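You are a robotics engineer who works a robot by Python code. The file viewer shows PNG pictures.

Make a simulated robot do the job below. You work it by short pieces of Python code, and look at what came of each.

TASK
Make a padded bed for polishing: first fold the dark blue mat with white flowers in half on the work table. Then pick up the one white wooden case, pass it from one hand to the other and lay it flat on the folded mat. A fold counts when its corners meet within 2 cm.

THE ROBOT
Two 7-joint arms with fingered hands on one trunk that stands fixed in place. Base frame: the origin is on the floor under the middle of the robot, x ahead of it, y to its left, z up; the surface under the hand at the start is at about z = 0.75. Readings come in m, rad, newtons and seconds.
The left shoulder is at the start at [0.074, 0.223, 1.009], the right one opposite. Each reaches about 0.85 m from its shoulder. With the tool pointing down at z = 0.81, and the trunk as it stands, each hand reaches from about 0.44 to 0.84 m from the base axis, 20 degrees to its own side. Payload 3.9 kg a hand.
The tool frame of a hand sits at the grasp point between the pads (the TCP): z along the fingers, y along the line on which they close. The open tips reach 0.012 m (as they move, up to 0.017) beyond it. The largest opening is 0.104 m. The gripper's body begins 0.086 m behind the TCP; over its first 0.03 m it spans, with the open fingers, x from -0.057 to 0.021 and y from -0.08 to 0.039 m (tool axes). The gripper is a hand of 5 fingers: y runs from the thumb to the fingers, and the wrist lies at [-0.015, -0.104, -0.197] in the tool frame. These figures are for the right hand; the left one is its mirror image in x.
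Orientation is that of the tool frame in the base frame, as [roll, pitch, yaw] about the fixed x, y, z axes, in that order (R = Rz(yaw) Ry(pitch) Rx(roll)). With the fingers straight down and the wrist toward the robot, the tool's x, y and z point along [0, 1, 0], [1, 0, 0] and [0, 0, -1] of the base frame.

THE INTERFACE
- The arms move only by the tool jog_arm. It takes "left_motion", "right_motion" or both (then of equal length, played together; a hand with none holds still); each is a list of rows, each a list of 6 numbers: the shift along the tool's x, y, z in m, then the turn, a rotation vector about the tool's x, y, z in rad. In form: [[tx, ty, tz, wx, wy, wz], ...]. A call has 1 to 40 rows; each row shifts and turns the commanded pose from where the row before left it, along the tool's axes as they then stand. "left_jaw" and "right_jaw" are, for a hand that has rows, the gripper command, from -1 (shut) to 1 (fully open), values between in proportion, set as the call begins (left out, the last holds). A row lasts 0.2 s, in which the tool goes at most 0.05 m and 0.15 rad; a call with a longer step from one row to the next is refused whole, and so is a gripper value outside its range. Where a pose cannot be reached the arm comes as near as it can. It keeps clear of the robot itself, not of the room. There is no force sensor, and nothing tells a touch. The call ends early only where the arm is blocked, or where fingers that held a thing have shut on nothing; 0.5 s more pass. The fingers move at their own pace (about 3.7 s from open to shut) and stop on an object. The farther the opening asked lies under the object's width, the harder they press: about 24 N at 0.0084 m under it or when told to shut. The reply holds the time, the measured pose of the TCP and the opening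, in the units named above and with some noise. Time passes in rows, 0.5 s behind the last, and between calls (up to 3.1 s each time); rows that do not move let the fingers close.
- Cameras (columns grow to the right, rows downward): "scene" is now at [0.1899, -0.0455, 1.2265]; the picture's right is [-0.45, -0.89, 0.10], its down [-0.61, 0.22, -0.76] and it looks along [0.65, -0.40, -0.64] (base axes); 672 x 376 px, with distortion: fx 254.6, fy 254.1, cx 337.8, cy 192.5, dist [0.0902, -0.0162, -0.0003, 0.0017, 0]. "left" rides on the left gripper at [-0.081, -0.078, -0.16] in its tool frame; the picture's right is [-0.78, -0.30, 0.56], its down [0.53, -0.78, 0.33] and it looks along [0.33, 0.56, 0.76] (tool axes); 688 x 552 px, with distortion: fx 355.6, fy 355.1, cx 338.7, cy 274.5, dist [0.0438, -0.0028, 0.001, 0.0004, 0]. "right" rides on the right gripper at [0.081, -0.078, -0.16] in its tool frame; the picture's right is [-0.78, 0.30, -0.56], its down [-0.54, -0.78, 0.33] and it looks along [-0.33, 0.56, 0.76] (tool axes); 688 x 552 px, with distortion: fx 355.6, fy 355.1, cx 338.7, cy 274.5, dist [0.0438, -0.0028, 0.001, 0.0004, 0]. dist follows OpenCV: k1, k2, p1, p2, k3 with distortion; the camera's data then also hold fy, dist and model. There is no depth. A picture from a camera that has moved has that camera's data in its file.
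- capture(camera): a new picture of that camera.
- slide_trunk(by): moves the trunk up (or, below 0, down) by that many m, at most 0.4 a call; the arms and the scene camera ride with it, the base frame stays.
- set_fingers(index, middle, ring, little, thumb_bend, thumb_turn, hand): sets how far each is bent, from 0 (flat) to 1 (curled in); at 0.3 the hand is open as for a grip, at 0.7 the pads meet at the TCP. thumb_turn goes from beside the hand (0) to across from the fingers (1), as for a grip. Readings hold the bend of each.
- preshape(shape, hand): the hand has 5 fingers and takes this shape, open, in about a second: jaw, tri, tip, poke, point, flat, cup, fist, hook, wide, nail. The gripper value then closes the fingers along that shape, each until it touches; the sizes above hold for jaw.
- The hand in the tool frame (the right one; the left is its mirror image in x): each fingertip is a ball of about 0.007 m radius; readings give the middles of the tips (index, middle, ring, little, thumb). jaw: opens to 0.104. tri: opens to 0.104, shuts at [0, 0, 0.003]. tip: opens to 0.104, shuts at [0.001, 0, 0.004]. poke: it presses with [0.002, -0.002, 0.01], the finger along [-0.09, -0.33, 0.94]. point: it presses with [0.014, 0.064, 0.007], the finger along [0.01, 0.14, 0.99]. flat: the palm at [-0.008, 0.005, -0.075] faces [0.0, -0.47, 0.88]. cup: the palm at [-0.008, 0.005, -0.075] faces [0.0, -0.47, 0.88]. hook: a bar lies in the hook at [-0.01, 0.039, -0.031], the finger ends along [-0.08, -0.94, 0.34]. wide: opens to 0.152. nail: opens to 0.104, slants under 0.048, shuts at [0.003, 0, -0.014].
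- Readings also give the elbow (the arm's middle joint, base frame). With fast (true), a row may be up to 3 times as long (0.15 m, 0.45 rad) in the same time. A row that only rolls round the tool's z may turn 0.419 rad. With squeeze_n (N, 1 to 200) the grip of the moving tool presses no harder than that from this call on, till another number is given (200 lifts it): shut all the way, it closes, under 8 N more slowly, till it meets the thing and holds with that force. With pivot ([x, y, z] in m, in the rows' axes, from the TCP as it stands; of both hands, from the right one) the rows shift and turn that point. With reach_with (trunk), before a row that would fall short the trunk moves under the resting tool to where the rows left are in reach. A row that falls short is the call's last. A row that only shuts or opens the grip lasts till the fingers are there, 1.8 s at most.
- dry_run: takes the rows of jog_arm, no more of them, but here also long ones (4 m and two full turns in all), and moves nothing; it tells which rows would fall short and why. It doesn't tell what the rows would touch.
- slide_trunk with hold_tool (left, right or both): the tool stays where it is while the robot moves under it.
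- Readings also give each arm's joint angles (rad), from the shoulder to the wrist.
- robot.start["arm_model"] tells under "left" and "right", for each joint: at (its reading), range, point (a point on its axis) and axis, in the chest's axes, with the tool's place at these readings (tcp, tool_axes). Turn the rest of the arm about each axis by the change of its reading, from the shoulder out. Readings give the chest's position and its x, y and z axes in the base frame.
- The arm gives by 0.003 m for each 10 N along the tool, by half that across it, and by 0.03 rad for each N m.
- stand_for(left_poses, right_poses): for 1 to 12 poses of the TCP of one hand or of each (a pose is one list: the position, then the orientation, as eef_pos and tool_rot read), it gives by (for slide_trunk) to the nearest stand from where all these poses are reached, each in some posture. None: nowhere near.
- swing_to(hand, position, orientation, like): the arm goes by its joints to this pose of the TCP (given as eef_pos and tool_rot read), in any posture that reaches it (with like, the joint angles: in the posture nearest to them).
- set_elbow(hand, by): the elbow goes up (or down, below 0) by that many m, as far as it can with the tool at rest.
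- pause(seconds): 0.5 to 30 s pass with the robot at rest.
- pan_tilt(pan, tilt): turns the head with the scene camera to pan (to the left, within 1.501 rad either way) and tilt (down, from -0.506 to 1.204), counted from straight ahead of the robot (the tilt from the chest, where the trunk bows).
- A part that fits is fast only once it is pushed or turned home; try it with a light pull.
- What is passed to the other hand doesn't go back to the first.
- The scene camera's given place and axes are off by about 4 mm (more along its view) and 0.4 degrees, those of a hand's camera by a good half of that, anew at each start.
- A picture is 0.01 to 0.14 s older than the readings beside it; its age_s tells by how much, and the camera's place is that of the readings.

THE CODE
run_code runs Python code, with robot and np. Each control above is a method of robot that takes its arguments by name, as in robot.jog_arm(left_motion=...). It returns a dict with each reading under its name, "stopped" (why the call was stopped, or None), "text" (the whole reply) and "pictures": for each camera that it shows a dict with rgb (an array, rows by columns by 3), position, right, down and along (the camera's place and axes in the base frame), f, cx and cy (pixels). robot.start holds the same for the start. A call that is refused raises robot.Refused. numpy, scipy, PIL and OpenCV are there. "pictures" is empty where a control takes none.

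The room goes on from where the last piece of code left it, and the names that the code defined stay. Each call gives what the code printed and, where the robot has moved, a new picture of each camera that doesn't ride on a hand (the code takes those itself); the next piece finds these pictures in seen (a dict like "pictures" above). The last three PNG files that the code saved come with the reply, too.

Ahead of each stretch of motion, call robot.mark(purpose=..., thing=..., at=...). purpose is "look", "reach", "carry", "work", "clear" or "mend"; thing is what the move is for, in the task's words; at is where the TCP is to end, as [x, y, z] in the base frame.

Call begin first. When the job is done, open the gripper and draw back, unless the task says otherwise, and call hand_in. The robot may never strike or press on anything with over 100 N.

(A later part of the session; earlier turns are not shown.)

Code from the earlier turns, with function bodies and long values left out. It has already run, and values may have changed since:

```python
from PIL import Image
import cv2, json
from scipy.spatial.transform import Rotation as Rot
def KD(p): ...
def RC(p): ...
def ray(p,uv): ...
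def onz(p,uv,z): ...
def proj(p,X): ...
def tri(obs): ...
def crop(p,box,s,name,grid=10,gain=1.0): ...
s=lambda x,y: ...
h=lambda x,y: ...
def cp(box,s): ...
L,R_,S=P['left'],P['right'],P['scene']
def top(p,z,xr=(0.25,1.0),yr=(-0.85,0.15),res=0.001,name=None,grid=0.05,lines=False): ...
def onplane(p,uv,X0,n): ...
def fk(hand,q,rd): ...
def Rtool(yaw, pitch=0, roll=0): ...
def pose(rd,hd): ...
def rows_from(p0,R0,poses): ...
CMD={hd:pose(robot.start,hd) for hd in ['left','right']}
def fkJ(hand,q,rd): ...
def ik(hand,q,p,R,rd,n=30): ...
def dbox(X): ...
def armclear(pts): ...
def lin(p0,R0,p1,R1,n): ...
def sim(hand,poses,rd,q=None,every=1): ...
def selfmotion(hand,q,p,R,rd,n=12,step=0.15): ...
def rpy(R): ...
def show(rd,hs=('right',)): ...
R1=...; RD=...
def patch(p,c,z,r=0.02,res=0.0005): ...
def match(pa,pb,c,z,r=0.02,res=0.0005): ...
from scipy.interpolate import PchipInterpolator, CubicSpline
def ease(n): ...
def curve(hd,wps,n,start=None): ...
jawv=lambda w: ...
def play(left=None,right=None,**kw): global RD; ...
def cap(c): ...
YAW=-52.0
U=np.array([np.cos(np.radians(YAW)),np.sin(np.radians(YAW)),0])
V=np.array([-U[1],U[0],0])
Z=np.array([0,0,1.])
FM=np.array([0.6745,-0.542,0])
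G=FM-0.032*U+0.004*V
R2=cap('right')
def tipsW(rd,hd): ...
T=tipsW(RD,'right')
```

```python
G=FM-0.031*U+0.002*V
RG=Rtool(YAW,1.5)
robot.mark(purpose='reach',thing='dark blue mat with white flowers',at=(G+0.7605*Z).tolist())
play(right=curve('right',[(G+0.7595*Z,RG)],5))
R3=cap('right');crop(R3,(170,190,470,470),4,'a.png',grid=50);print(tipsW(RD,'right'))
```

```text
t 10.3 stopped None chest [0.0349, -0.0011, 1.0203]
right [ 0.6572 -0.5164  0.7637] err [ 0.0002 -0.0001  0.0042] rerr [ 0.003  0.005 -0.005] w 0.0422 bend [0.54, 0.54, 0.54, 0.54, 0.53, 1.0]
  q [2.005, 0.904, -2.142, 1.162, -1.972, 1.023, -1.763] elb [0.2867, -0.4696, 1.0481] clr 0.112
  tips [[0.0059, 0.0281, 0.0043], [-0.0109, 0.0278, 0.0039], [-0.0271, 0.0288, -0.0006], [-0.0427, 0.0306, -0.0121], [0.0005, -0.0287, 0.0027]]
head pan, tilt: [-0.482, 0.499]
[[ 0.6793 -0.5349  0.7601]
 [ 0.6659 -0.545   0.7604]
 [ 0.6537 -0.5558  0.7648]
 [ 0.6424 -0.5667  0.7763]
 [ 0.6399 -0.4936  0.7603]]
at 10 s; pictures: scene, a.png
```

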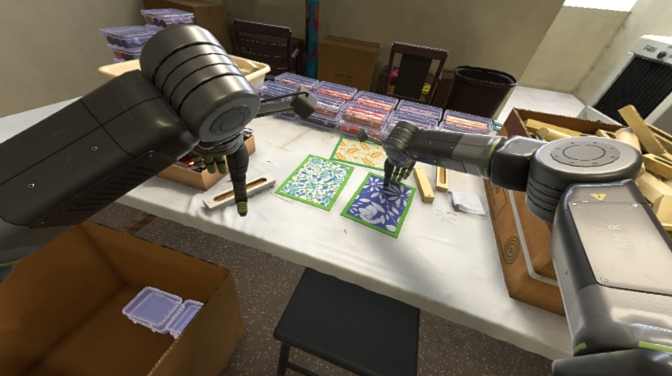

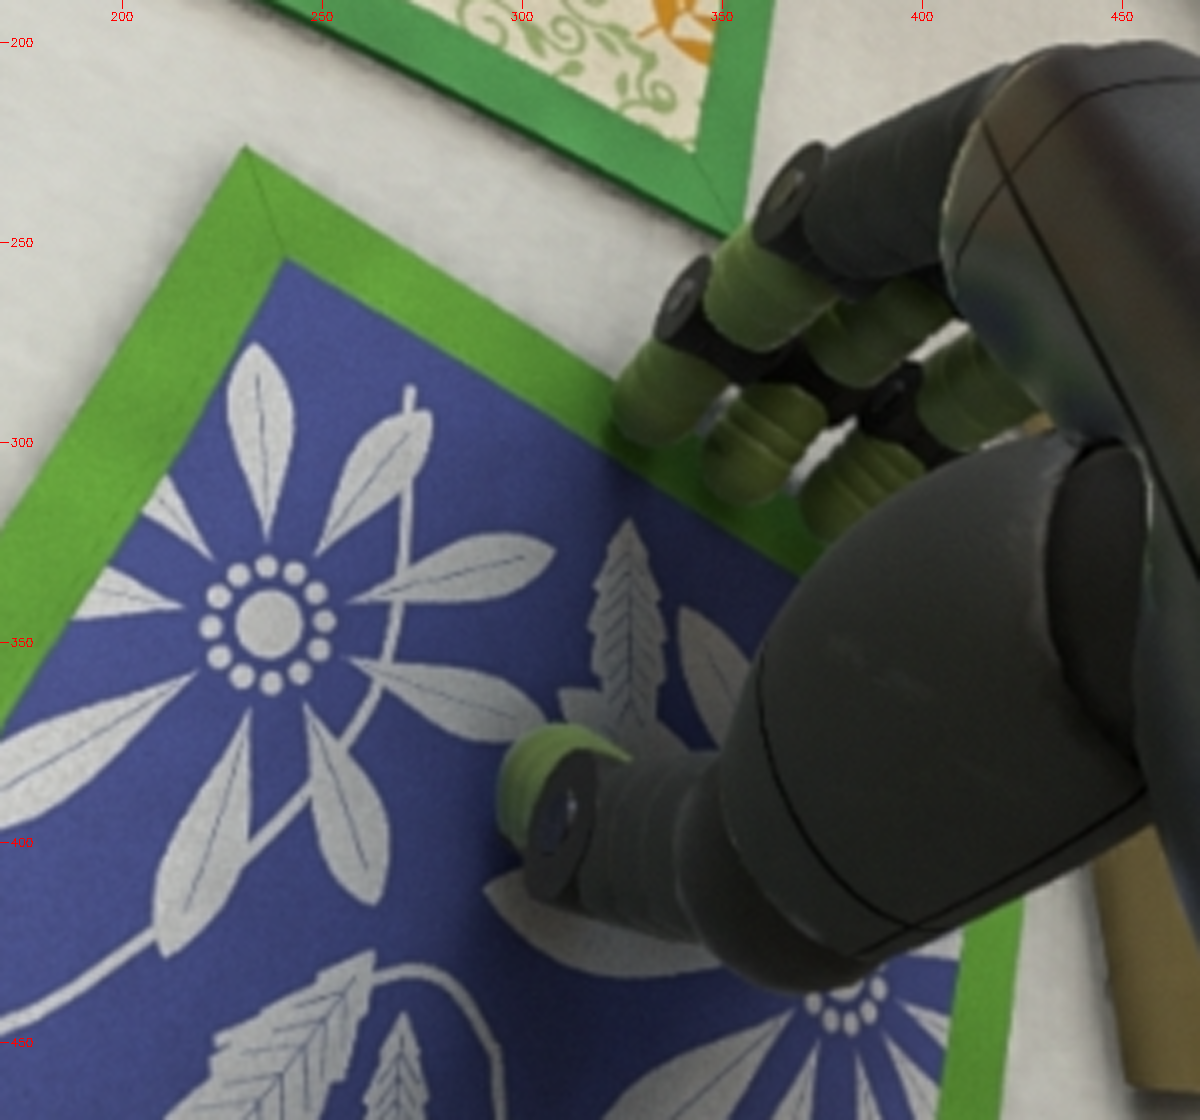

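```python
def camtcp(p,hd,R): return p['position']-R@np.array([0.081 if hd=='right' else -0.081,-0.078,-0.16])
print(camtcp(R2,'right',Rtool(YAW)),camtcp(R3,'right',RG))
robot.mark(purpose='work',thing='dark blue mat with white flowers',at=(G+0.762*Z).tolist())
play(right=[(G+0.760*Z,RG)]*3,right_jaw=jawv(0.022))
R4=cap('right');crop(R4,(170,190,470,470),4,'a.png',grid=50);print(tipsW(RD,'right'))
```

```text
[ 0.655  -0.5156  0.7767] [ 0.6561 -0.5174  0.7635]
t 12.1 stopped None chest [0.0369, -0.0019, 1.0198]
right [ 0.6569 -0.5163  0.7626] err [-0.0001  0.      0.0026] rerr [ 0.001  0.004 -0.005] w 0.014 bend [0.68, 0.67, 0.68, 0.68, 0.65, 1.0]
  q [2.005, 0.904, -2.142, 1.162, -1.976, 1.023, -1.761] elb [0.2867, -0.4696, 1.0481] clr 0.112
  tips [[0.0059, 0.0107, 0.0033], [-0.0111, 0.0119, 0.0029], [-0.0269, 0.0088, 0.0011], [-0.0437, 0.0107, -0.0118], [0.0013, -0.0101, 0.0005]]
head pan, tilt: [-0.482, 0.499]
[[ 0.6682 -0.5211  0.7596]
 [ 0.6556 -0.5326  0.76  ]
 [ 0.6413 -0.5399  0.7616]
 [ 0.629  -0.5516  0.7745]
 [ 0.6517 -0.5076  0.7618]]
at 12 s; pictures: scene, a.png
```

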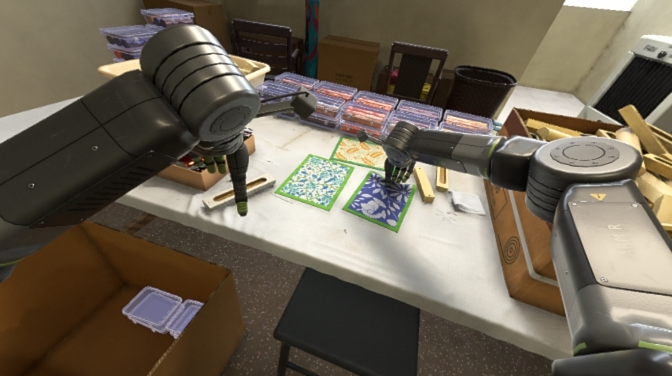

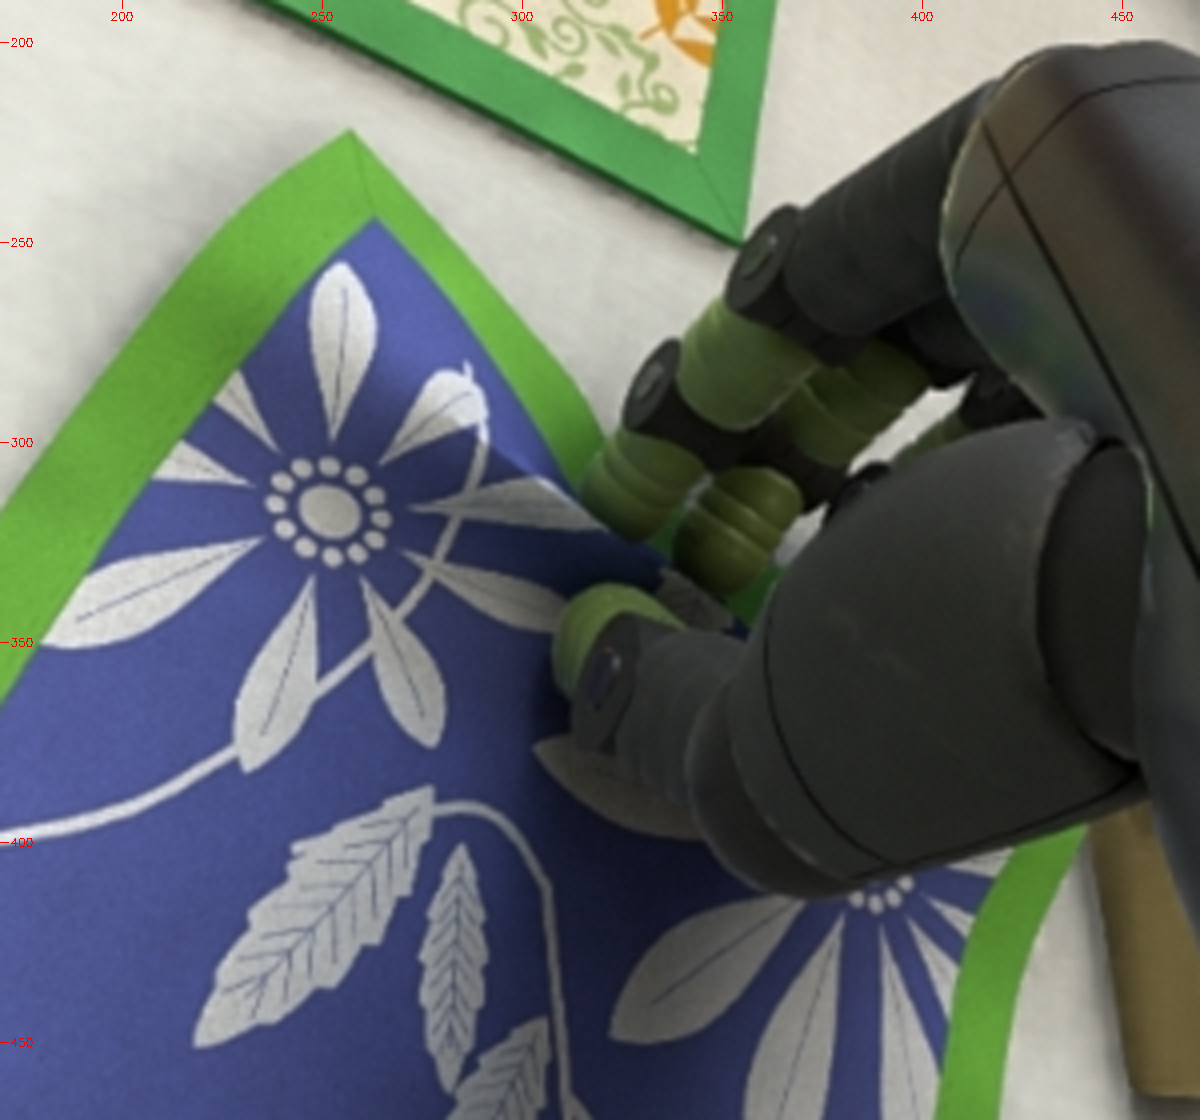

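```python
play(right=[(G+0.760*Z,RG)]*3,right_jaw=-1)
R5=cap('right');crop(R5,(170,190,470,470),4,'a.png',grid=50);print(tipsW(RD,'right'))
S5=cap('scene');crop(S5,(320,140,450,250),8,'b.png');
```

```text
t 13.4 stopped None chest [0.0369, -0.0016, 1.0198]
right [ 0.6586 -0.5158  0.7634] err [0.0016 0.0005 0.0034] rerr [ 0.001  0.005 -0.005] w 0.0037 bend [0.69, 0.7, 0.71, 0.71, 0.68, 1.0]
  q [2.007, 0.902, -2.14, 1.161, -1.976, 1.023, -1.761] elb [0.2871, -0.4706, 1.0484] clr 0.113
  tips [[0.0035, 0.009, 0.0036], [-0.0121, 0.0069, 0.0032], [-0.0265, 0.0031, 0.0015], [-0.0431, 0.0046, -0.0124], [0.0006, -0.0065, 0.0007]]
head pan, tilt: [-0.482, 0.499]
[[ 0.667  -0.5208  0.76  ]
 [ 0.6534 -0.5288  0.7603]
 [ 0.6397 -0.5347  0.7618]
 [ 0.6274 -0.5459  0.7757]
 [ 0.6551 -0.5103  0.7625]]
at 14 s; pictures: scene, a.png, b.png
```

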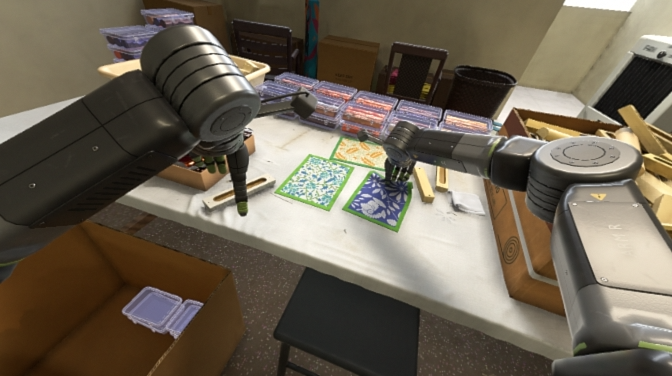

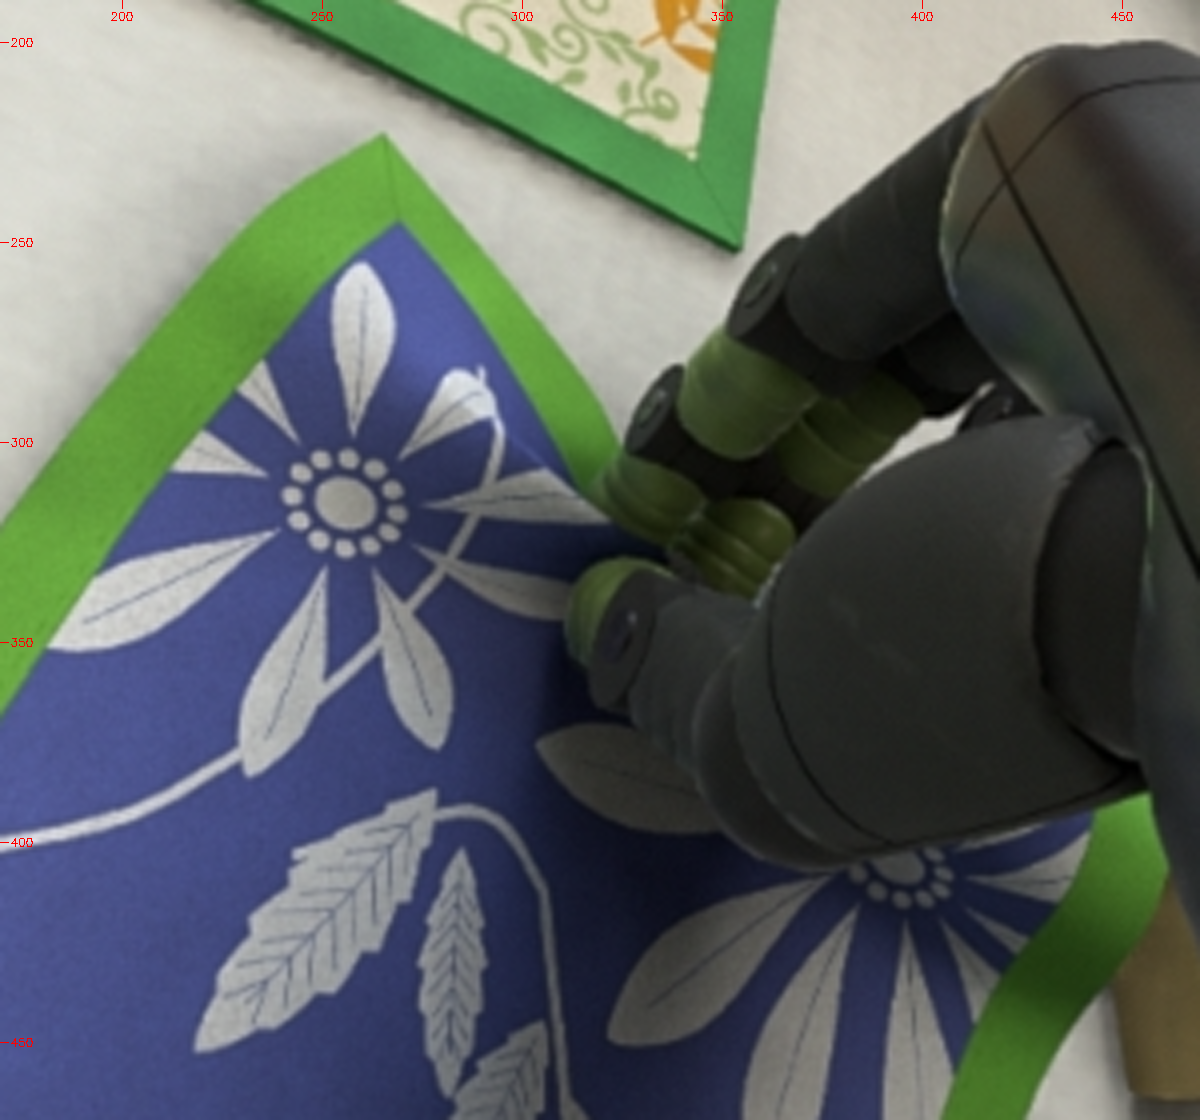

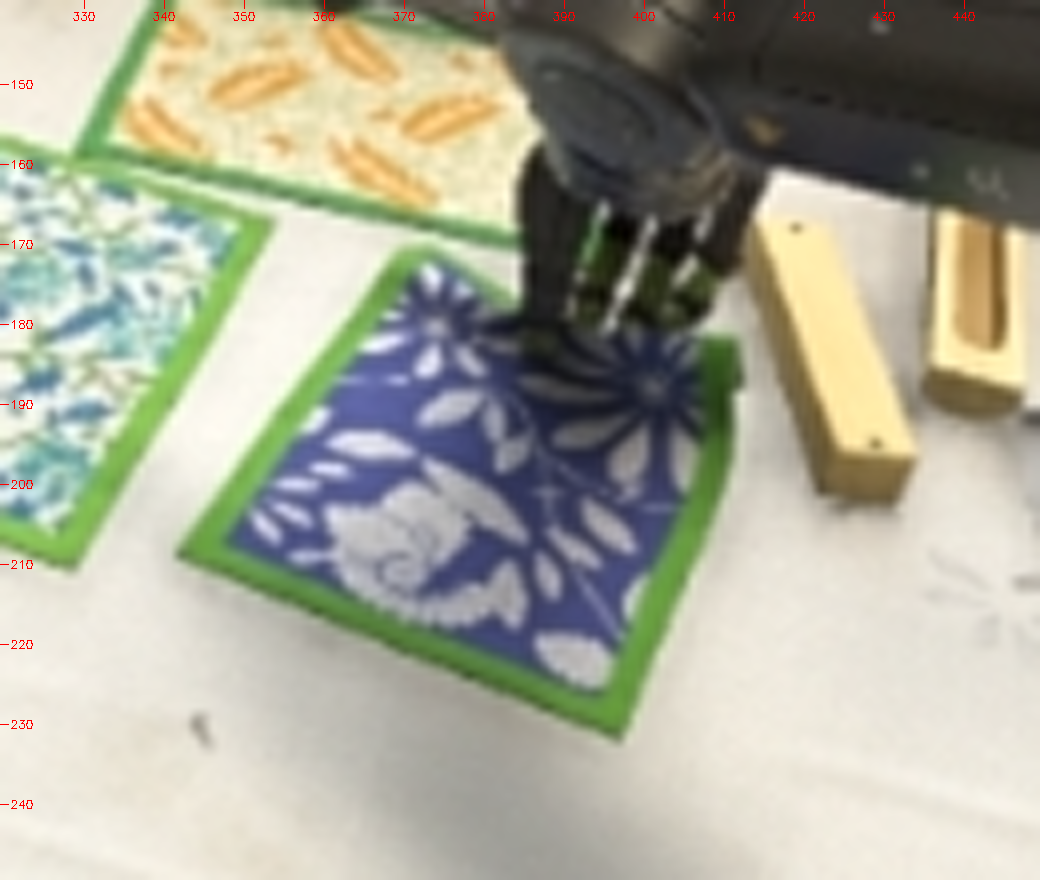

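```python
b=cp((320,140),8)
NL=onz(S5,b(176,553),.752);NR=onz(S5,b(622,742),.752);print(NL,NR,np.degrees(np.arctan2(*(NL-NR)[1::-1]))-90)
N0=(NL+NR)/2;N0[2]=0
print((G-N0)@U,(G-N0)@V)
v0=(G-N0)@V
at=lambda s_,z,v=None:N0+s_*U+(v0 if v is None else v)*V+z*Z
ps=curve('right',[(at(0.176,0.80),Rtool(YAW,8)),(at(0.125,0.852),Rtool(YAW,28))],11)
sim('right',ps,RD,every=5)
robot.mark(purpose='work',thing='dark blue mat with white flowers',at=at(0.125,0.852).tolist())
play(right=ps)
R6=cap('right');crop(R6,(0,0,688,552),2,'a.png',grid=50)
S6=cap('scene');crop(S6,(320,140,450,250),8,'b.png');
```

```text
[ 0.6091 -0.3251  0.752 ] [ 0.4818 -0.4184  0.752 ] -53.72936552025511
0.18260393523291718 -0.0011139788623485637
[ 0.657 -0.516  0.765] [ 2.    0.9  -2.14  1.16 -1.99  1.02 -1.75] e0.000 elb [ 0.288 -0.469  1.046] wr [ 0.576 -0.438  0.958] clr 0.112
[ 0.647 -0.504  0.819] [ 2.14  0.96 -2.19  1.43 -2.25  1.16 -1.53] e0.000 elb [ 0.266 -0.482  1.069] wr [ 0.545 -0.397  0.987] clr 0.121
[ 0.622 -0.471  0.852] [ 2.21  0.99 -2.25  1.74 -2.56  1.4  -1.26] e0.000 elb [ 0.255 -0.488  1.078] wr [ 0.496 -0.335  0.977] clr 0.125
t 16.9 stopped None chest [0.0369, -0.0021, 1.0202]
right [ 0.6218 -0.4694  0.8535] err [0.0003 0.0015 0.0015] rerr [0.    0.003 0.002] w 0.0001 bend [0.66, 0.71, 0.72, 0.72, 0.72, 1.0]
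  q [2.173, 1.014, -2.18, 1.752, -2.578, 1.433, -1.29] elb [0.2531, -0.4904, 1.0667] clr 0.117
  tips [[0.0055, 0.0093, 0.0051], [-0.0112, 0.0031, 0.0031], [-0.0273, -0.0002, 0.0002], [-0.0432, 0.0027, -0.0123], [0.0024, -0.0018, 0.0011]]
head pan, tilt: [-0.482, 0.499]
at 17 s; pictures: scene, a.png, b.png
```

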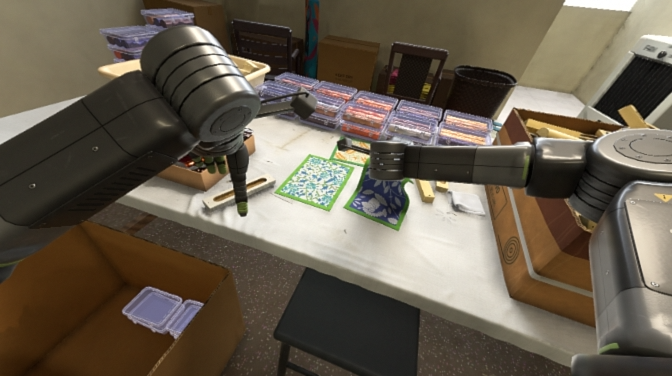

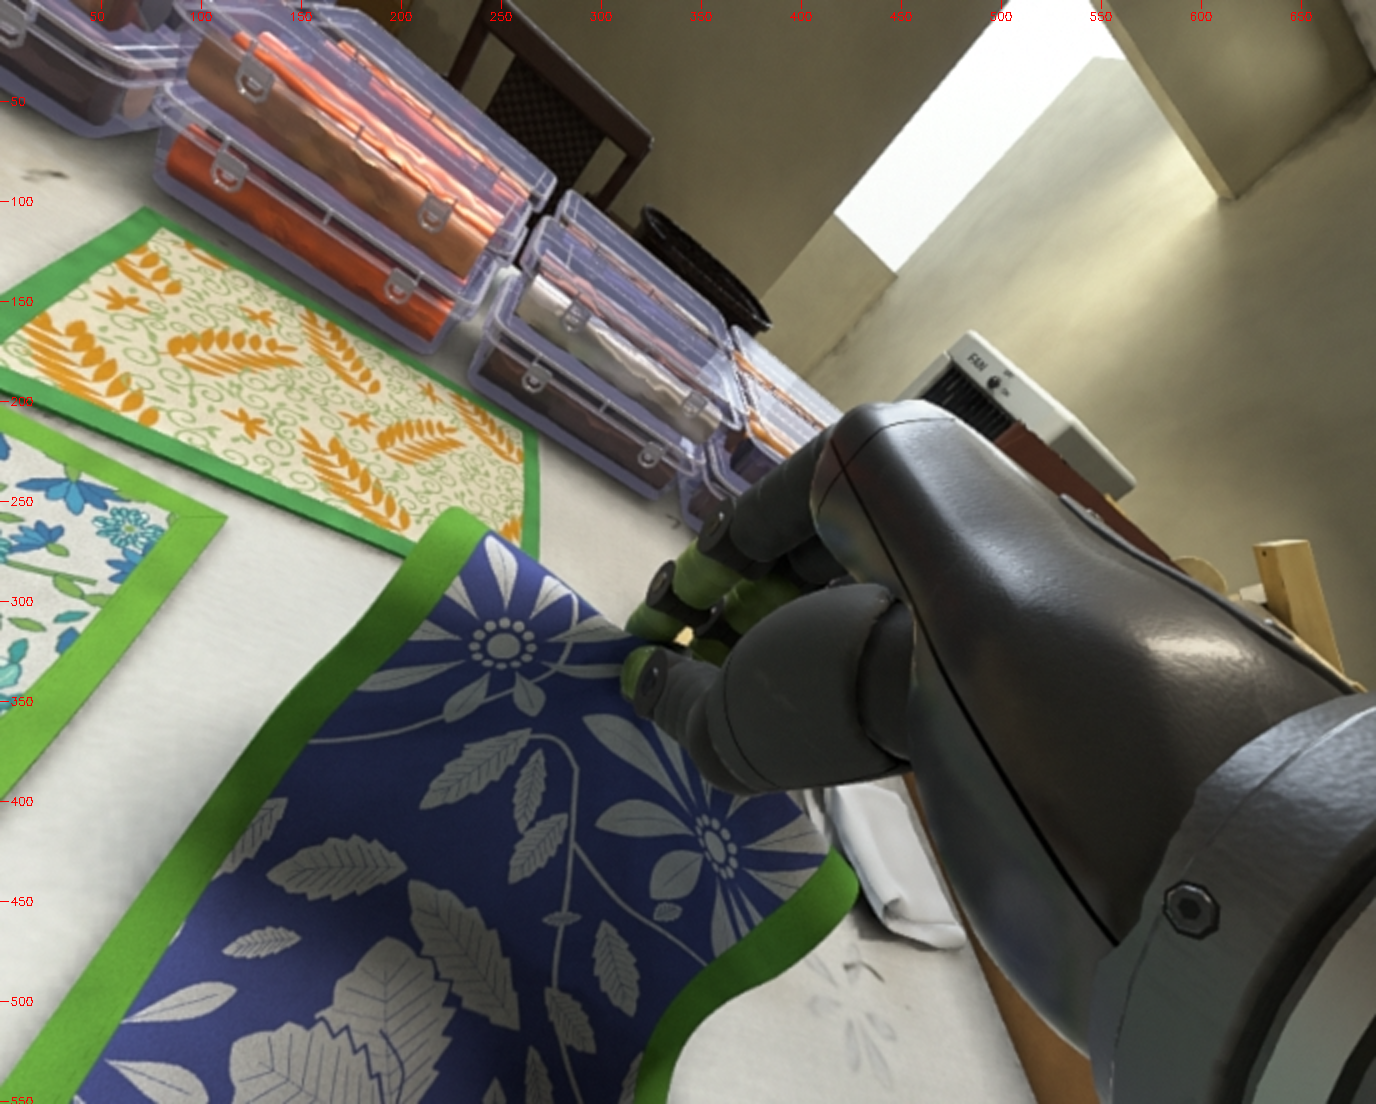

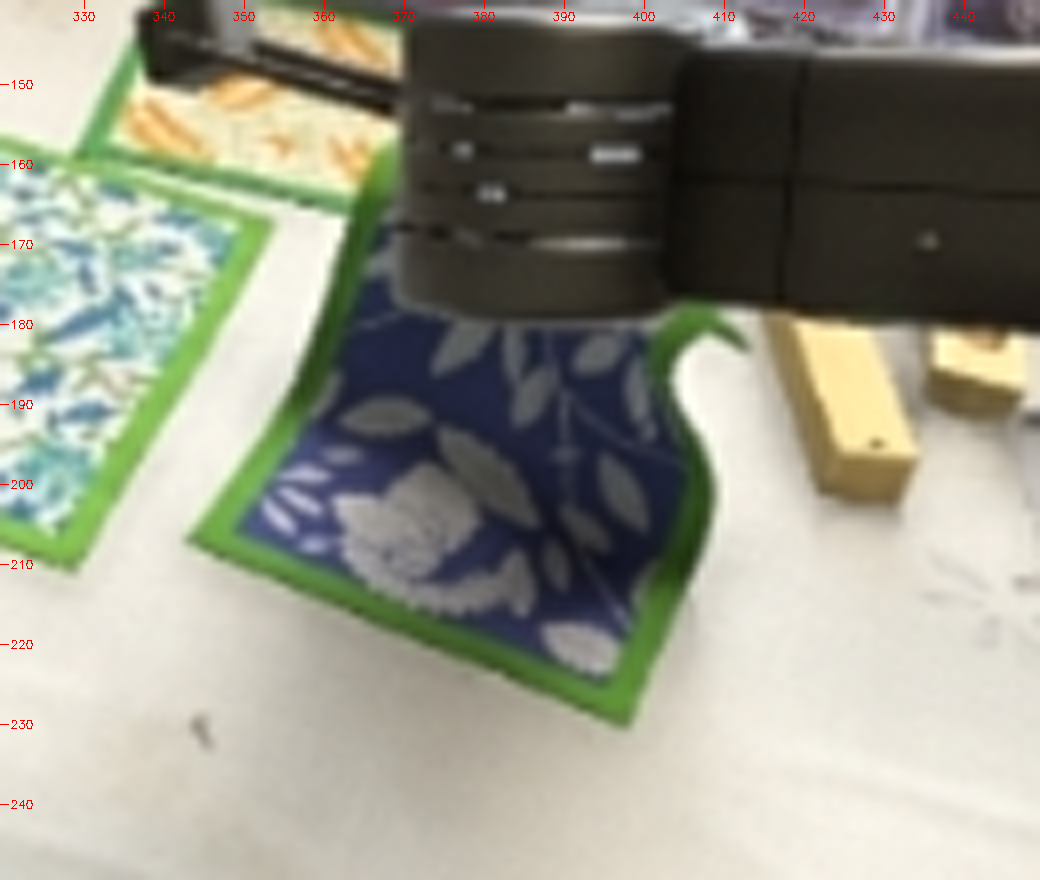

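```python
NL=onz(S6,b(187,539),.752);NR=onz(S6,b(629,728),.752);print(NL,NR,np.degrees(np.arctan2(*(NL-NR)[1::-1]))-90)
sv=lambda X:np.array([(X-N0)@U,(X-N0)@V,X[2]])
print(sv(NL),sv(NR))
YAW2=-53.5
ps=curve('right',[(at(0.09,0.846),Rtool(YAW2,36)),(at(0.055,0.815),Rtool(YAW2,40))],9)
sim('right',ps,RD,every=4)
print(robot.dry_run(right_motion=rows_from(*CMD['right'],ps+[(at(0.035,0.785),Rtool(YAW2,40))]))['text'])
robot.mark(purpose='work',thing='dark blue mat with white flowers',at=at(0.055,0.815).tolist())
play(right=ps)
R7=cap('right');crop(R7,(0,0,688,552),2,'a.png',grid=50)
S7=cap('scene');crop(S7,(300,140,450,260),8,'b.png');
```

```text
[ 0.6145 -0.3321  0.752 ] [ 0.4864 -0.4245  0.752 ] -54.1985619954237
[0.0112 0.0789 0.752 ] [ 0.0052 -0.079   0.752 ]
[ 0.619 -0.467  0.852] [ 2.16  1.01 -2.19  1.76 -2.6   1.45 -1.26] e0.000 elb [ 0.255 -0.491  1.069] wr [ 0.492 -0.328  0.973] clr 0.116
[ 0.594 -0.436  0.841] [ 2.1   0.95 -2.23  1.9  -2.75  1.67 -1.08] e0.000 elb [ 0.271 -0.48   1.062] wr [ 0.461 -0.281  0.934] clr 0.116
[ 0.578 -0.416  0.815] [ 2.03  0.9  -2.25  1.95 -2.8   1.77 -0.97] e0.000 elb [ 0.287 -0.47   1.049] wr [ 0.443 -0.259  0.899] clr 0.114
every row is in reach
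right fingertips at the last pose, as now bent (base frame): [[0.577, -0.406, 0.788], [0.56, -0.41, 0.785], [0.544, -0.416, 0.785], [0.528, -0.421, 0.796], [0.567, -0.398, 0.783]]
t 19.2 stopped None chest [0.0368, -0.0018, 1.0201]
right [ 0.5786 -0.4153  0.8159] err [0.0002 0.0005 0.0009] rerr [ 0.008 -0.    -0.001] w 0.0001 bend [0.66, 0.71, 0.72, 0.72, 0.73, 1.0]
  q [2.023, 0.906, -2.239, 1.955, -2.801, 1.775, -0.983] elb [0.2836, -0.4692, 1.0479] clr 0.113
  tips [[0.0053, 0.0102, 0.0051], [-0.0121, 0.0035, 0.0029], [-0.0273, -0.0002, 0.0002], [-0.0432, 0.0027, -0.0123], [0.0024, -0.0018, 0.0011]]
head pan, tilt: [-0.482, 0.499]
at 20 s; pictures: scene, a.png, b.png
```

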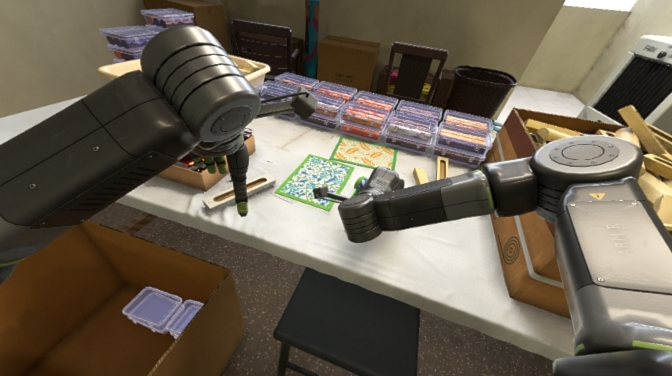

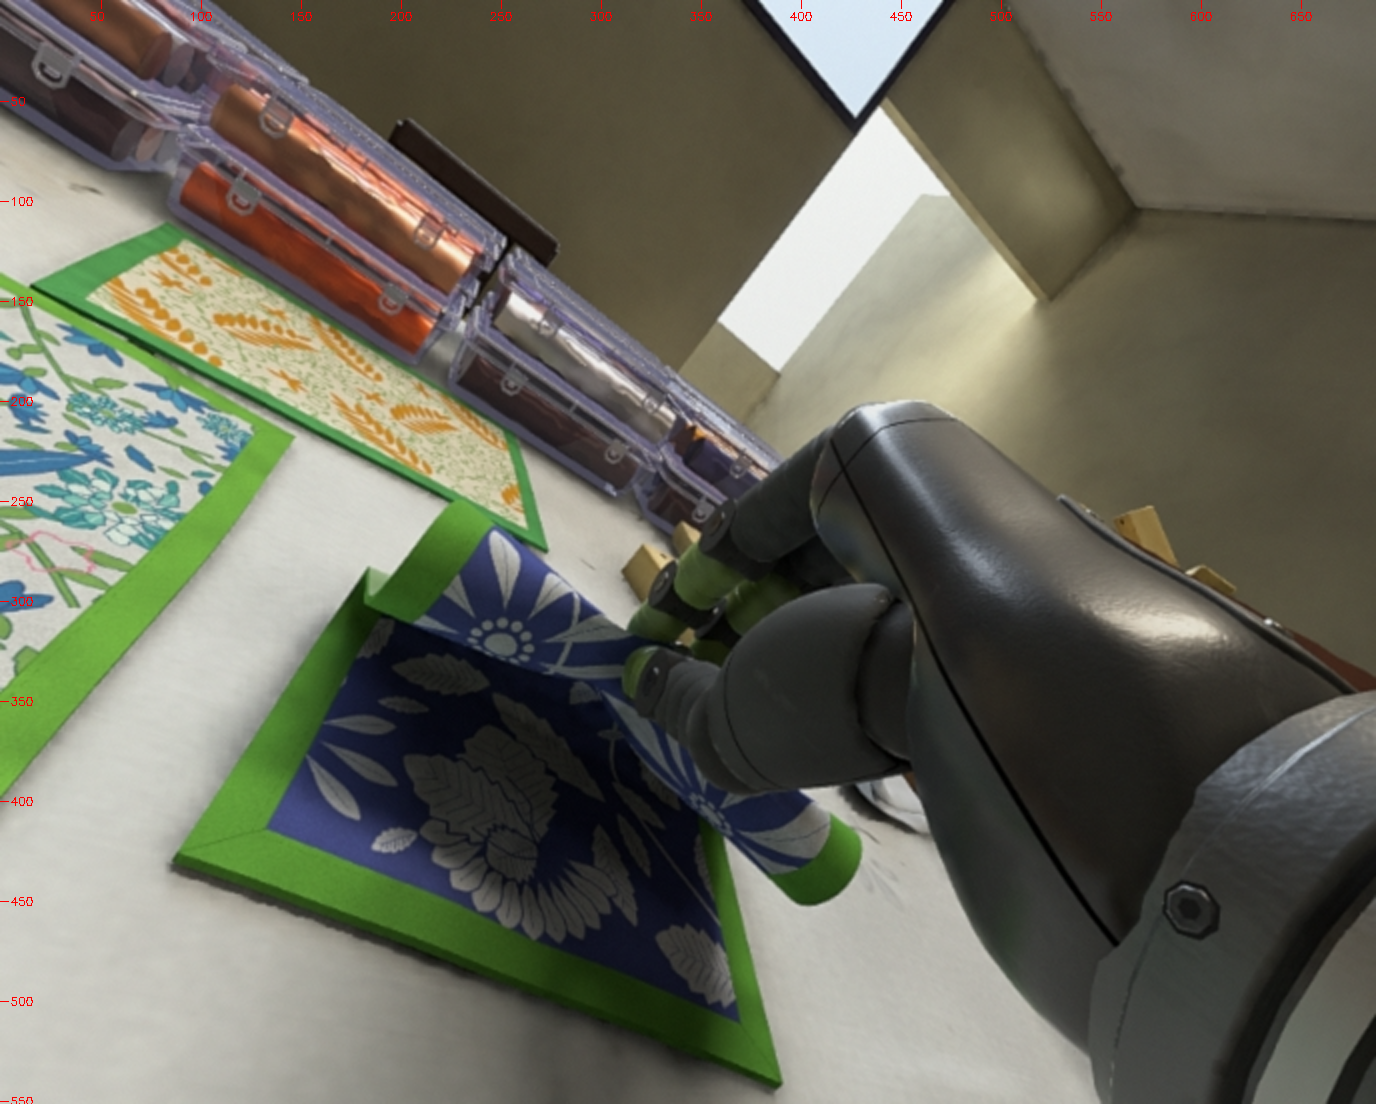

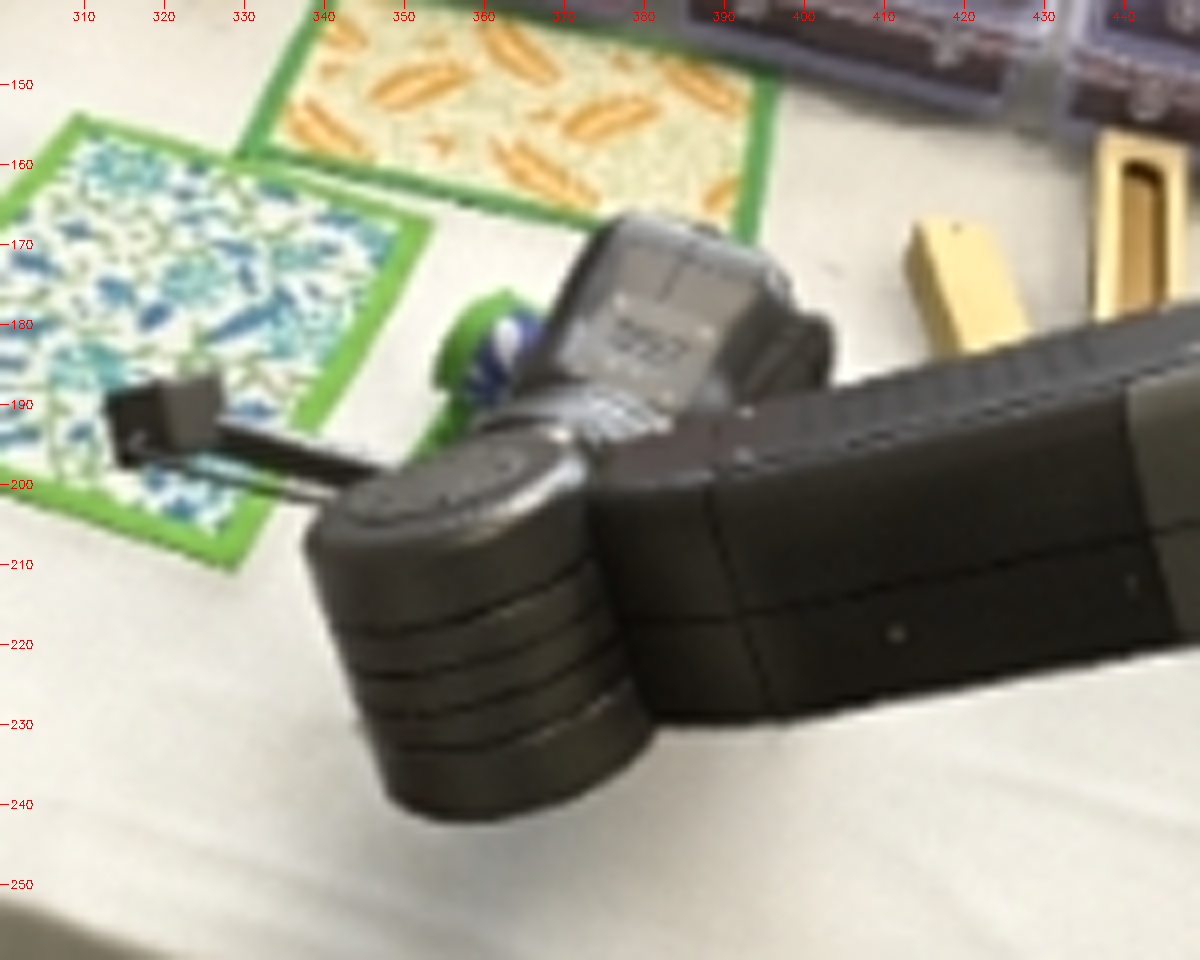

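```python
for z in (0.752,0.755):
    print(sv(onz(R7,h(173,861),z)),sv(onz(R7,h(781,1085),z)))
for vv in (0.078,0.072):
  print(vv)
  for q in [(173,861),(270,722),(330,632),(360,585),(369,568),(364,585),(366,602),(385,585),(420,540),(455,500)]:
    print(q,sv(onplane(R7,h(*q),N0+vv*V,V)))
print('right side')
for q in [(781,1085),(750,950),(725,850),(770,880),(810,905),(845,890),(862,850),(845,815)]:
    print(q,sv(onplane(R7,h(*q),N0-0.079*V,V)))
b7=cp((300,140),8)
print('corner',sv(onplane(S7,b7(507,288),N0+0.076*V,V)),sv(onplane(S7,b7(432,380),N0+0.076*V,V)))
print('R6')
for q in [(0,1085),(100,945),(200,810),(270,712),(320,660),(370,605),(420,540),(452,507)]:
    print(q,sv(onplane(R6,h(*q),N0+0.077*V,V)))
for q in [(629,728),(680,600),(716,495),(700,440),(672,380),(690,340),(720,335),(750,350)]:
    print(q,sv(onplane(S6,b(*q),N0-0.079*V,V)))
crop(R7,(150,220,450,470),4,'a.png',grid=50,gain=1.5);
```

```text
[0.0113 0.0782 0.752 ] [ 0.0104 -0.0802  0.752 ]
[0.0088 0.0783 0.755 ] [ 0.0078 -0.0766  0.755 ]
0.078
(173, 861) [0.0144 0.078  0.7484]
(270, 722) [0.0247 0.078  0.7773]
(330, 632) [0.0392 0.078  0.7919]
(360, 585) [0.0522 0.078  0.7977]
(369, 568) [0.0655 0.078  0.7954]
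(364, 585) [0.0376 0.078  0.8065]
(366, 602) [0.0022 0.078  0.8242]
(385, 585) [-0.0093  0.078   0.8346]
(420, 540) [-0.0131  0.078   0.8449]
(455, 500) [-0.0209  0.078   0.8552]
0.072
(173, 861) [0.1187 0.072  0.6263]
(270, 722) [0.1381 0.072  0.6807]
(330, 632) [0.1654 0.072  0.7082]
(360, 585) [0.1897 0.072  0.7191]
(369, 568) [0.2147 0.072  0.7147]
(364, 585) [0.1622 0.072  0.7356]
(366, 602) [0.0956 0.072  0.7689]
(385, 585) [0.0741 0.072  0.7886]
(420, 540) [0.0669 0.072  0.808 ]
(455, 500) [0.0522 0.072  0.8274]
right side
(781, 1085) [ 0.0095 -0.079   0.753 ]
(750, 950) [ 0.0468 -0.079   0.7544]
(725, 850) [ 0.0857 -0.079   0.7549]
(770, 880) [ 0.0608 -0.079   0.7699]
(810, 905) [ 0.0431 -0.079   0.7811]
(845, 890) [ 0.0384 -0.079   0.7942]
(862, 850) [ 0.0441 -0.079   0.8049]
(845, 815) [ 0.0579 -0.079   0.8049]
corner [0.1493 0.076  0.7742] [0.0693 0.076  0.7838]
R6
(0, 1085) [0.0706 0.077  0.6781]
(100, 945) [0.0957 0.077  0.6998]
(200, 810) [0.0805 0.077  0.7959]
(270, 712) [0.0872 0.077  0.8229]
(320, 660) [0.0381 0.077  0.895 ]
(370, 605) [0.0233 0.077  0.9183]
(420, 540) [0.0209 0.077  0.9273]
(452, 507) [0.0149 0.077  0.9348]
(629, 728) [ 0.0103 -0.079   0.7469]
(680, 600) [ 1.0153 -0.079  -0.0685]
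(716, 495) [-0.133  -0.079   0.9607]
(700, 440) [-0.4319 -0.079   1.196 ]
(672, 380) [-0.4563 -0.079   1.215 ]
(690, 340) [-0.4553 -0.079   1.215 ]
(720, 335) [-0.4454 -0.079   1.2085]
(750, 350) [-0.4044 -0.079   1.1807]
at 20 s; pictures: a.png
```

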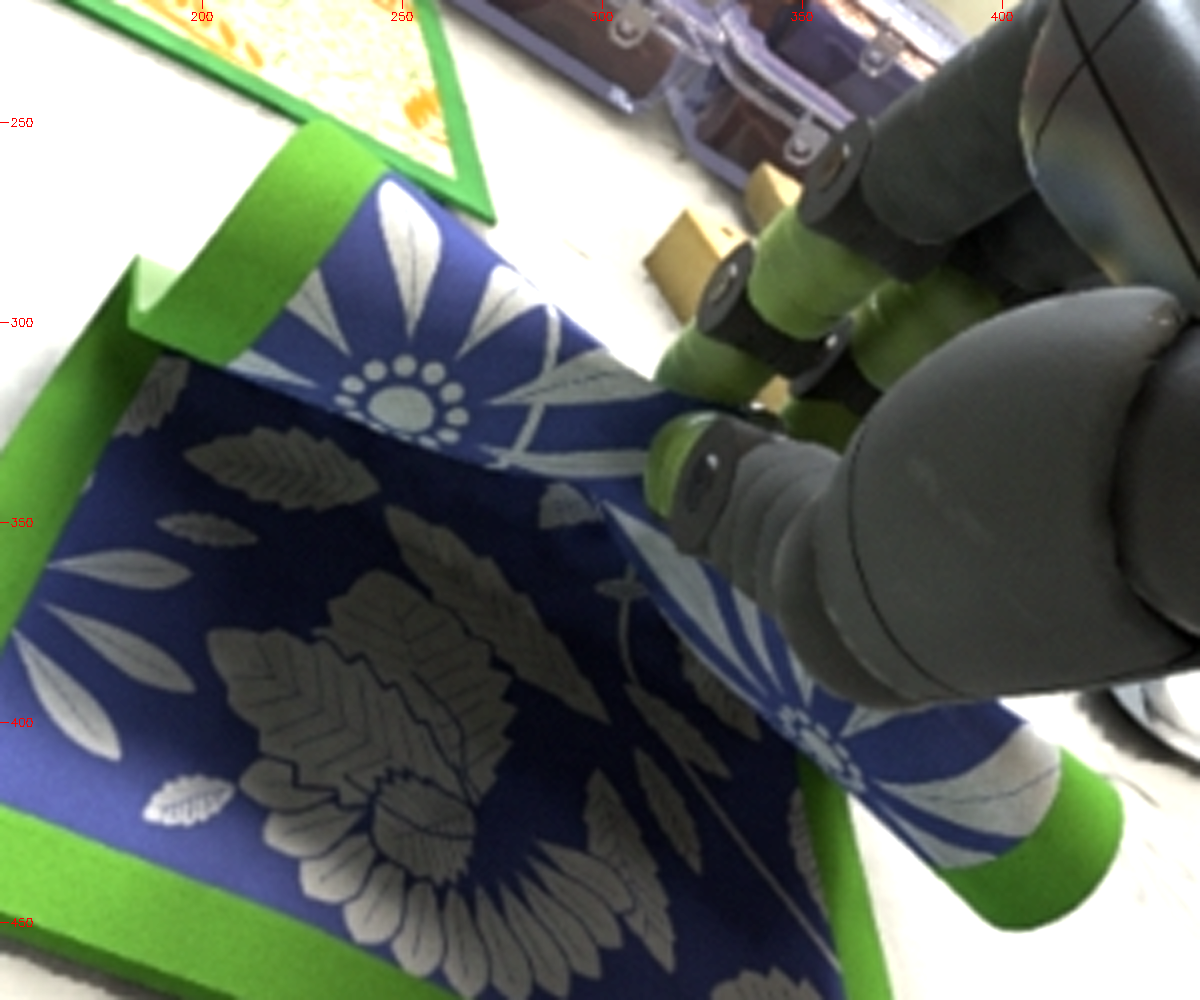

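```python
C0=[onz(R_,h(*q),.753) for q in [(355,421),(653,434),(699,616),(392,662)]]
print([np.linalg.norm(C0[i]-C0[(i+1)%4]) for i in range(4)])
cs=np.linspace(1,0,924);vs=np.linspace(0,1,628);CC,VV=np.meshgrid(cs,vs,indexing='ij')
X=((1-CC)*(1-VV))[...,None]*C0[0]+(CC*(1-VV))[...,None]*C0[1]+(CC*VV)[...,None]*C0[2]+((1-CC)*VV)[...,None]*C0[3]
uv=proj(R_,X.reshape(-1,3)).astype(np.float32)
im=cv2.remap(R_['rgb'],uv[:,0].reshape(CC.shape),uv[:,1].reshape(CC.shape),cv2.INTER_CUBIC)
for c_ in range(0,231,10):
    y=int(923-c_*4);cv2.line(im,(0,y),(12,y),(255,0,0),1);cv2.line(im,(615,y),(628,y),(255,0,0),1);cv2.putText(im,str(c_),(14,y+4),0,0.4,(255,0,0),1);cv2.putText(im,str(c_),(585,y+4),0,0.4,(255,0,0),1)
Image.fromarray(im).save('a.png')
```

```text
[np.float64(0.2322663988764087), np.float64(0.15845676399290445), np.float64(0.23121165688774656), np.float64(0.15689540476870883)]
at 20 s; pictures: a.png
```

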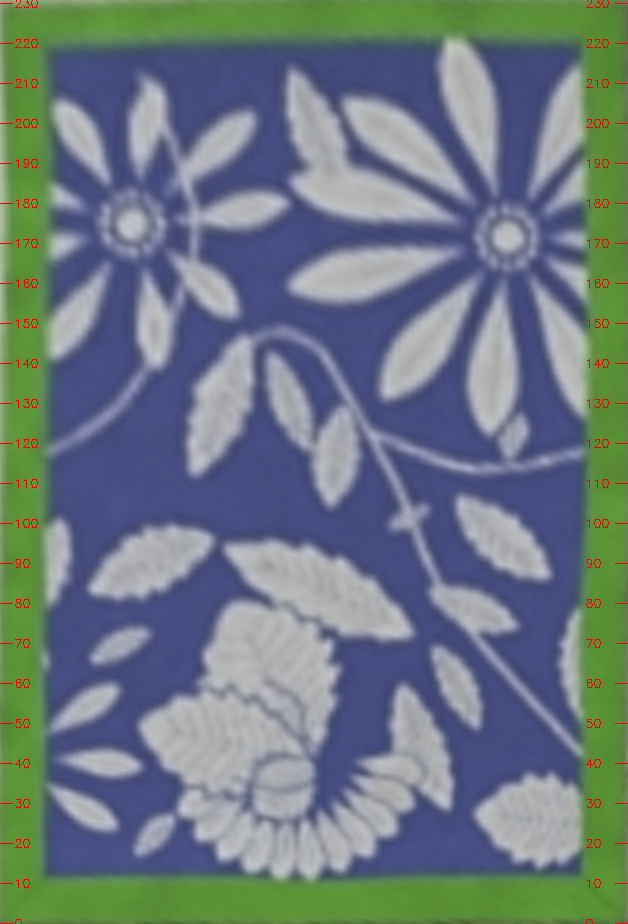

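```python
robot.mark(purpose='work',thing='dark blue mat with white flowers',at=at(0.053,0.785).tolist())
play(right=curve('right',[(at(0.053,0.785),Rtool(-53,40))],6))
R8=cap('right');crop(R8,(60,200,480,520),3,'a.png',grid=50,gain=1.4);
```

```text
t 21.7 stopped None chest [0.0371, -0.0018, 1.0195]
right [ 0.5767 -0.4156  0.7852] err [-0.0005 -0.0014  0.0002] rerr [0.003 0.002 0.003] w 0.0001 bend [0.66, 0.71, 0.72, 0.72, 0.73, 1.0]
  q [1.976, 0.876, -2.285, 1.93, -2.829, 1.763, -0.906] elb [0.2938, -0.4647, 1.0386] clr 0.111
  tips [[0.0053, 0.0102, 0.0051], [-0.0121, 0.0035, 0.0029], [-0.0273, -0.0002, 0.0002], [-0.0432, 0.0027, -0.0123], [0.0024, -0.0018, 0.0011]]
head pan, tilt: [-0.482, 0.499]
at 22 s; pictures: scene, a.png
```

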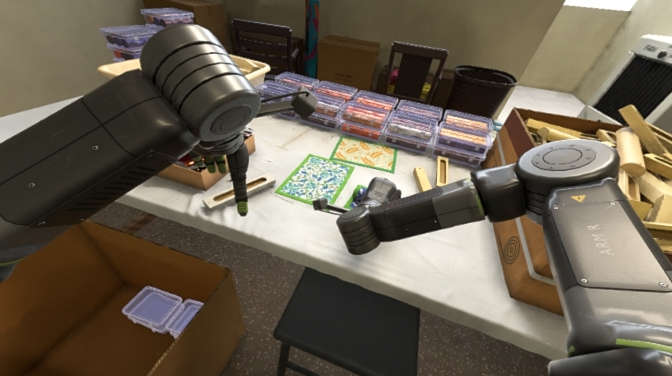

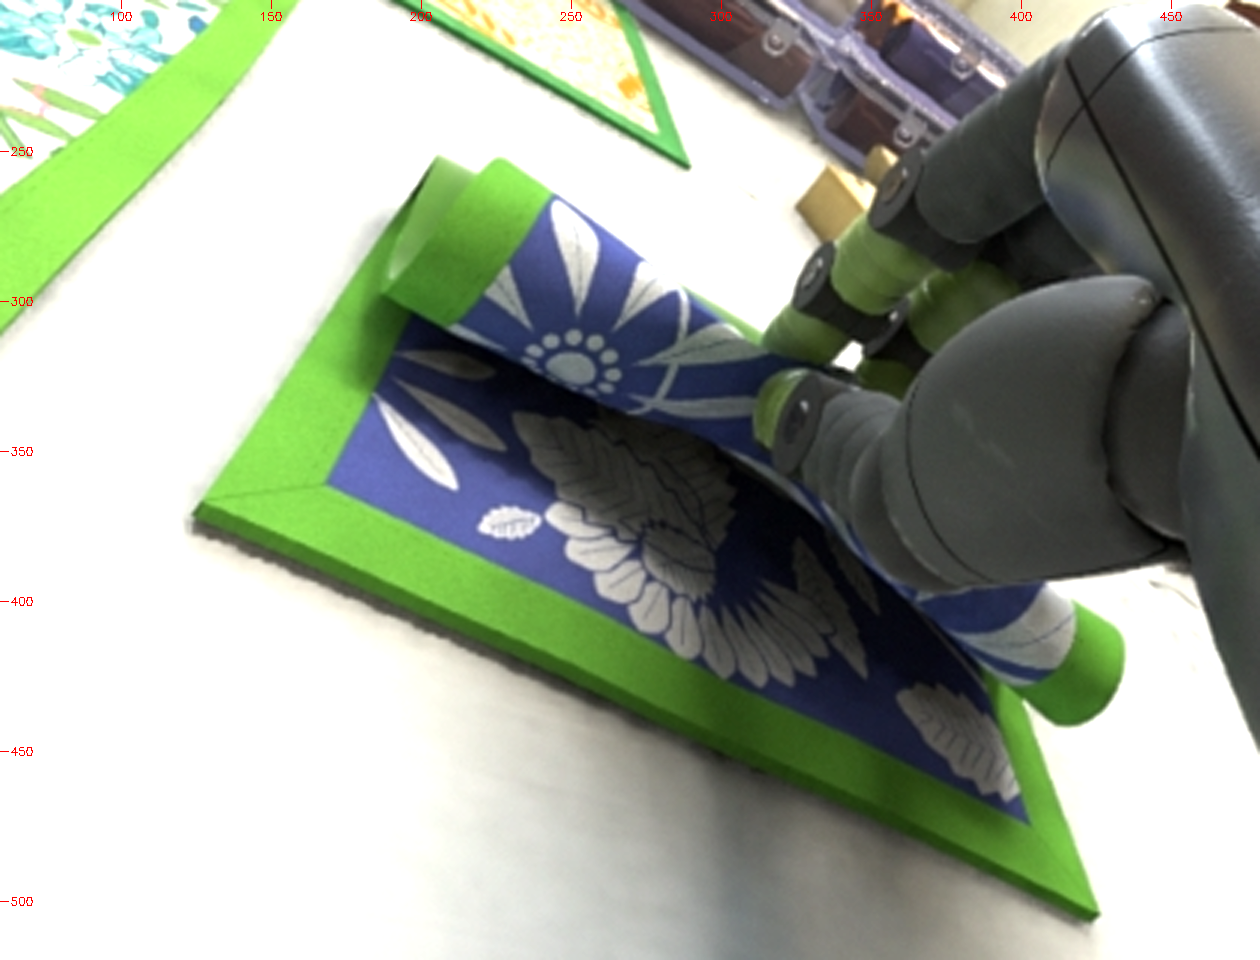

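```python
a=cp((60,200),3)
print(sv(onz(R8,a(201,502),.753)),sv(onz(R8,a(1099,913),.753)))
for q in [(1099,913),(1025,703),(1010,688),(1040,715),(1065,725),(1100,710),(1124,660),(1112,620)]:
    print(q,sv(onplane(R8,a(*q),N0-0.079*V,V)),sv(onplane(R8,a(*q),N0-0.075*V,V)))
print('inner hem right')
for q in [(1005,685),(1030,683),(1045,670),(1075,625)]:
    print(q,sv(onplane(R8,a(*q),N0-0.066*V,V)))
print('flower1 c=175',[sv(onplane(R8,a(571,367),N0+vv*V,V)) for vv in (0.046,0.044,0.042)])
o,d=ray(R8,a(437,157));print([sv(o+d*t) for t in (0.22,0.24,0.26)])
o,d=ray(R8,a(383,293));print([sv(o+d*t) for t in (0.17,0.18,0.19,0.2)])
```

```text
[0.0122 0.0777 0.753 ] [ 0.0102 -0.0808  0.753 ]
(1099, 913) [ 0.009  -0.079   0.7541] [ 0.0061 -0.075   0.7567]
(1025, 703) [ 0.0519 -0.079   0.7552] [ 0.048  -0.075   0.7577]
(1010, 688) [ 0.0577 -0.079   0.753 ] [ 0.0536 -0.075   0.7556]
(1040, 715) [ 0.047  -0.079   0.7575] [ 0.0432 -0.075   0.76  ]
(1065, 725) [ 0.041  -0.079   0.7621] [ 0.0373 -0.075   0.7645]
(1100, 710) [ 0.0378 -0.079   0.7706] [ 0.0342 -0.075   0.7728]
(1124, 660) [ 0.0421 -0.079   0.78  ] [ 0.0384 -0.075   0.7819]
(1112, 620) [ 0.0511 -0.079   0.7816] [ 0.0472 -0.075   0.7835]
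inner hem right
(1005, 685) [ 0.0458 -0.066   0.7606]
(1030, 683) [ 0.0416 -0.066   0.7662]
(1045, 670) [ 0.0412 -0.066   0.7704]
(1075, 625) [ 0.0438 -0.066   0.7804]
flower1 c=175 [array([0.0332, 0.046 , 0.7817]), array([0.0412, 0.044 , 0.7774]), array([0.0491, 0.042 , 0.7731])]
[array([0.0959, 0.0762, 0.7731]), array([0.1144, 0.0758, 0.7654]), array([0.1329, 0.0753, 0.7577])]
[array([0.0405, 0.073 , 0.7737]), array([0.0492, 0.0725, 0.7687]), array([0.0579, 0.0721, 0.7638]), array([0.0665, 0.0716, 0.7588])]
at 22 s; pictures: none, as the robot has not moved
```

```python
S8=cap('scene');im=crop(S8,(320,160,430,240),10,None)
for s_ in (0.011,0.05,0.10,0.126):
  for z,col in ((0.753,(255,0,0)),(0.771,(255,255,0))):
    for vv in (0.078,-0.08):
        u_=proj(S8,at(s_,z,vv))[0];cv2.circle(im,(int((u_[0]-320+.5)*10),int((u_[1]-160+.5)*10)),3,col,-1)
Image.fromarray(im).save('a.png')
crop(R8,(160,230,280,340),9,'b.png',grid=10,gain=1.1);
```

```text
at 22 s; pictures: a.png, b.png
```

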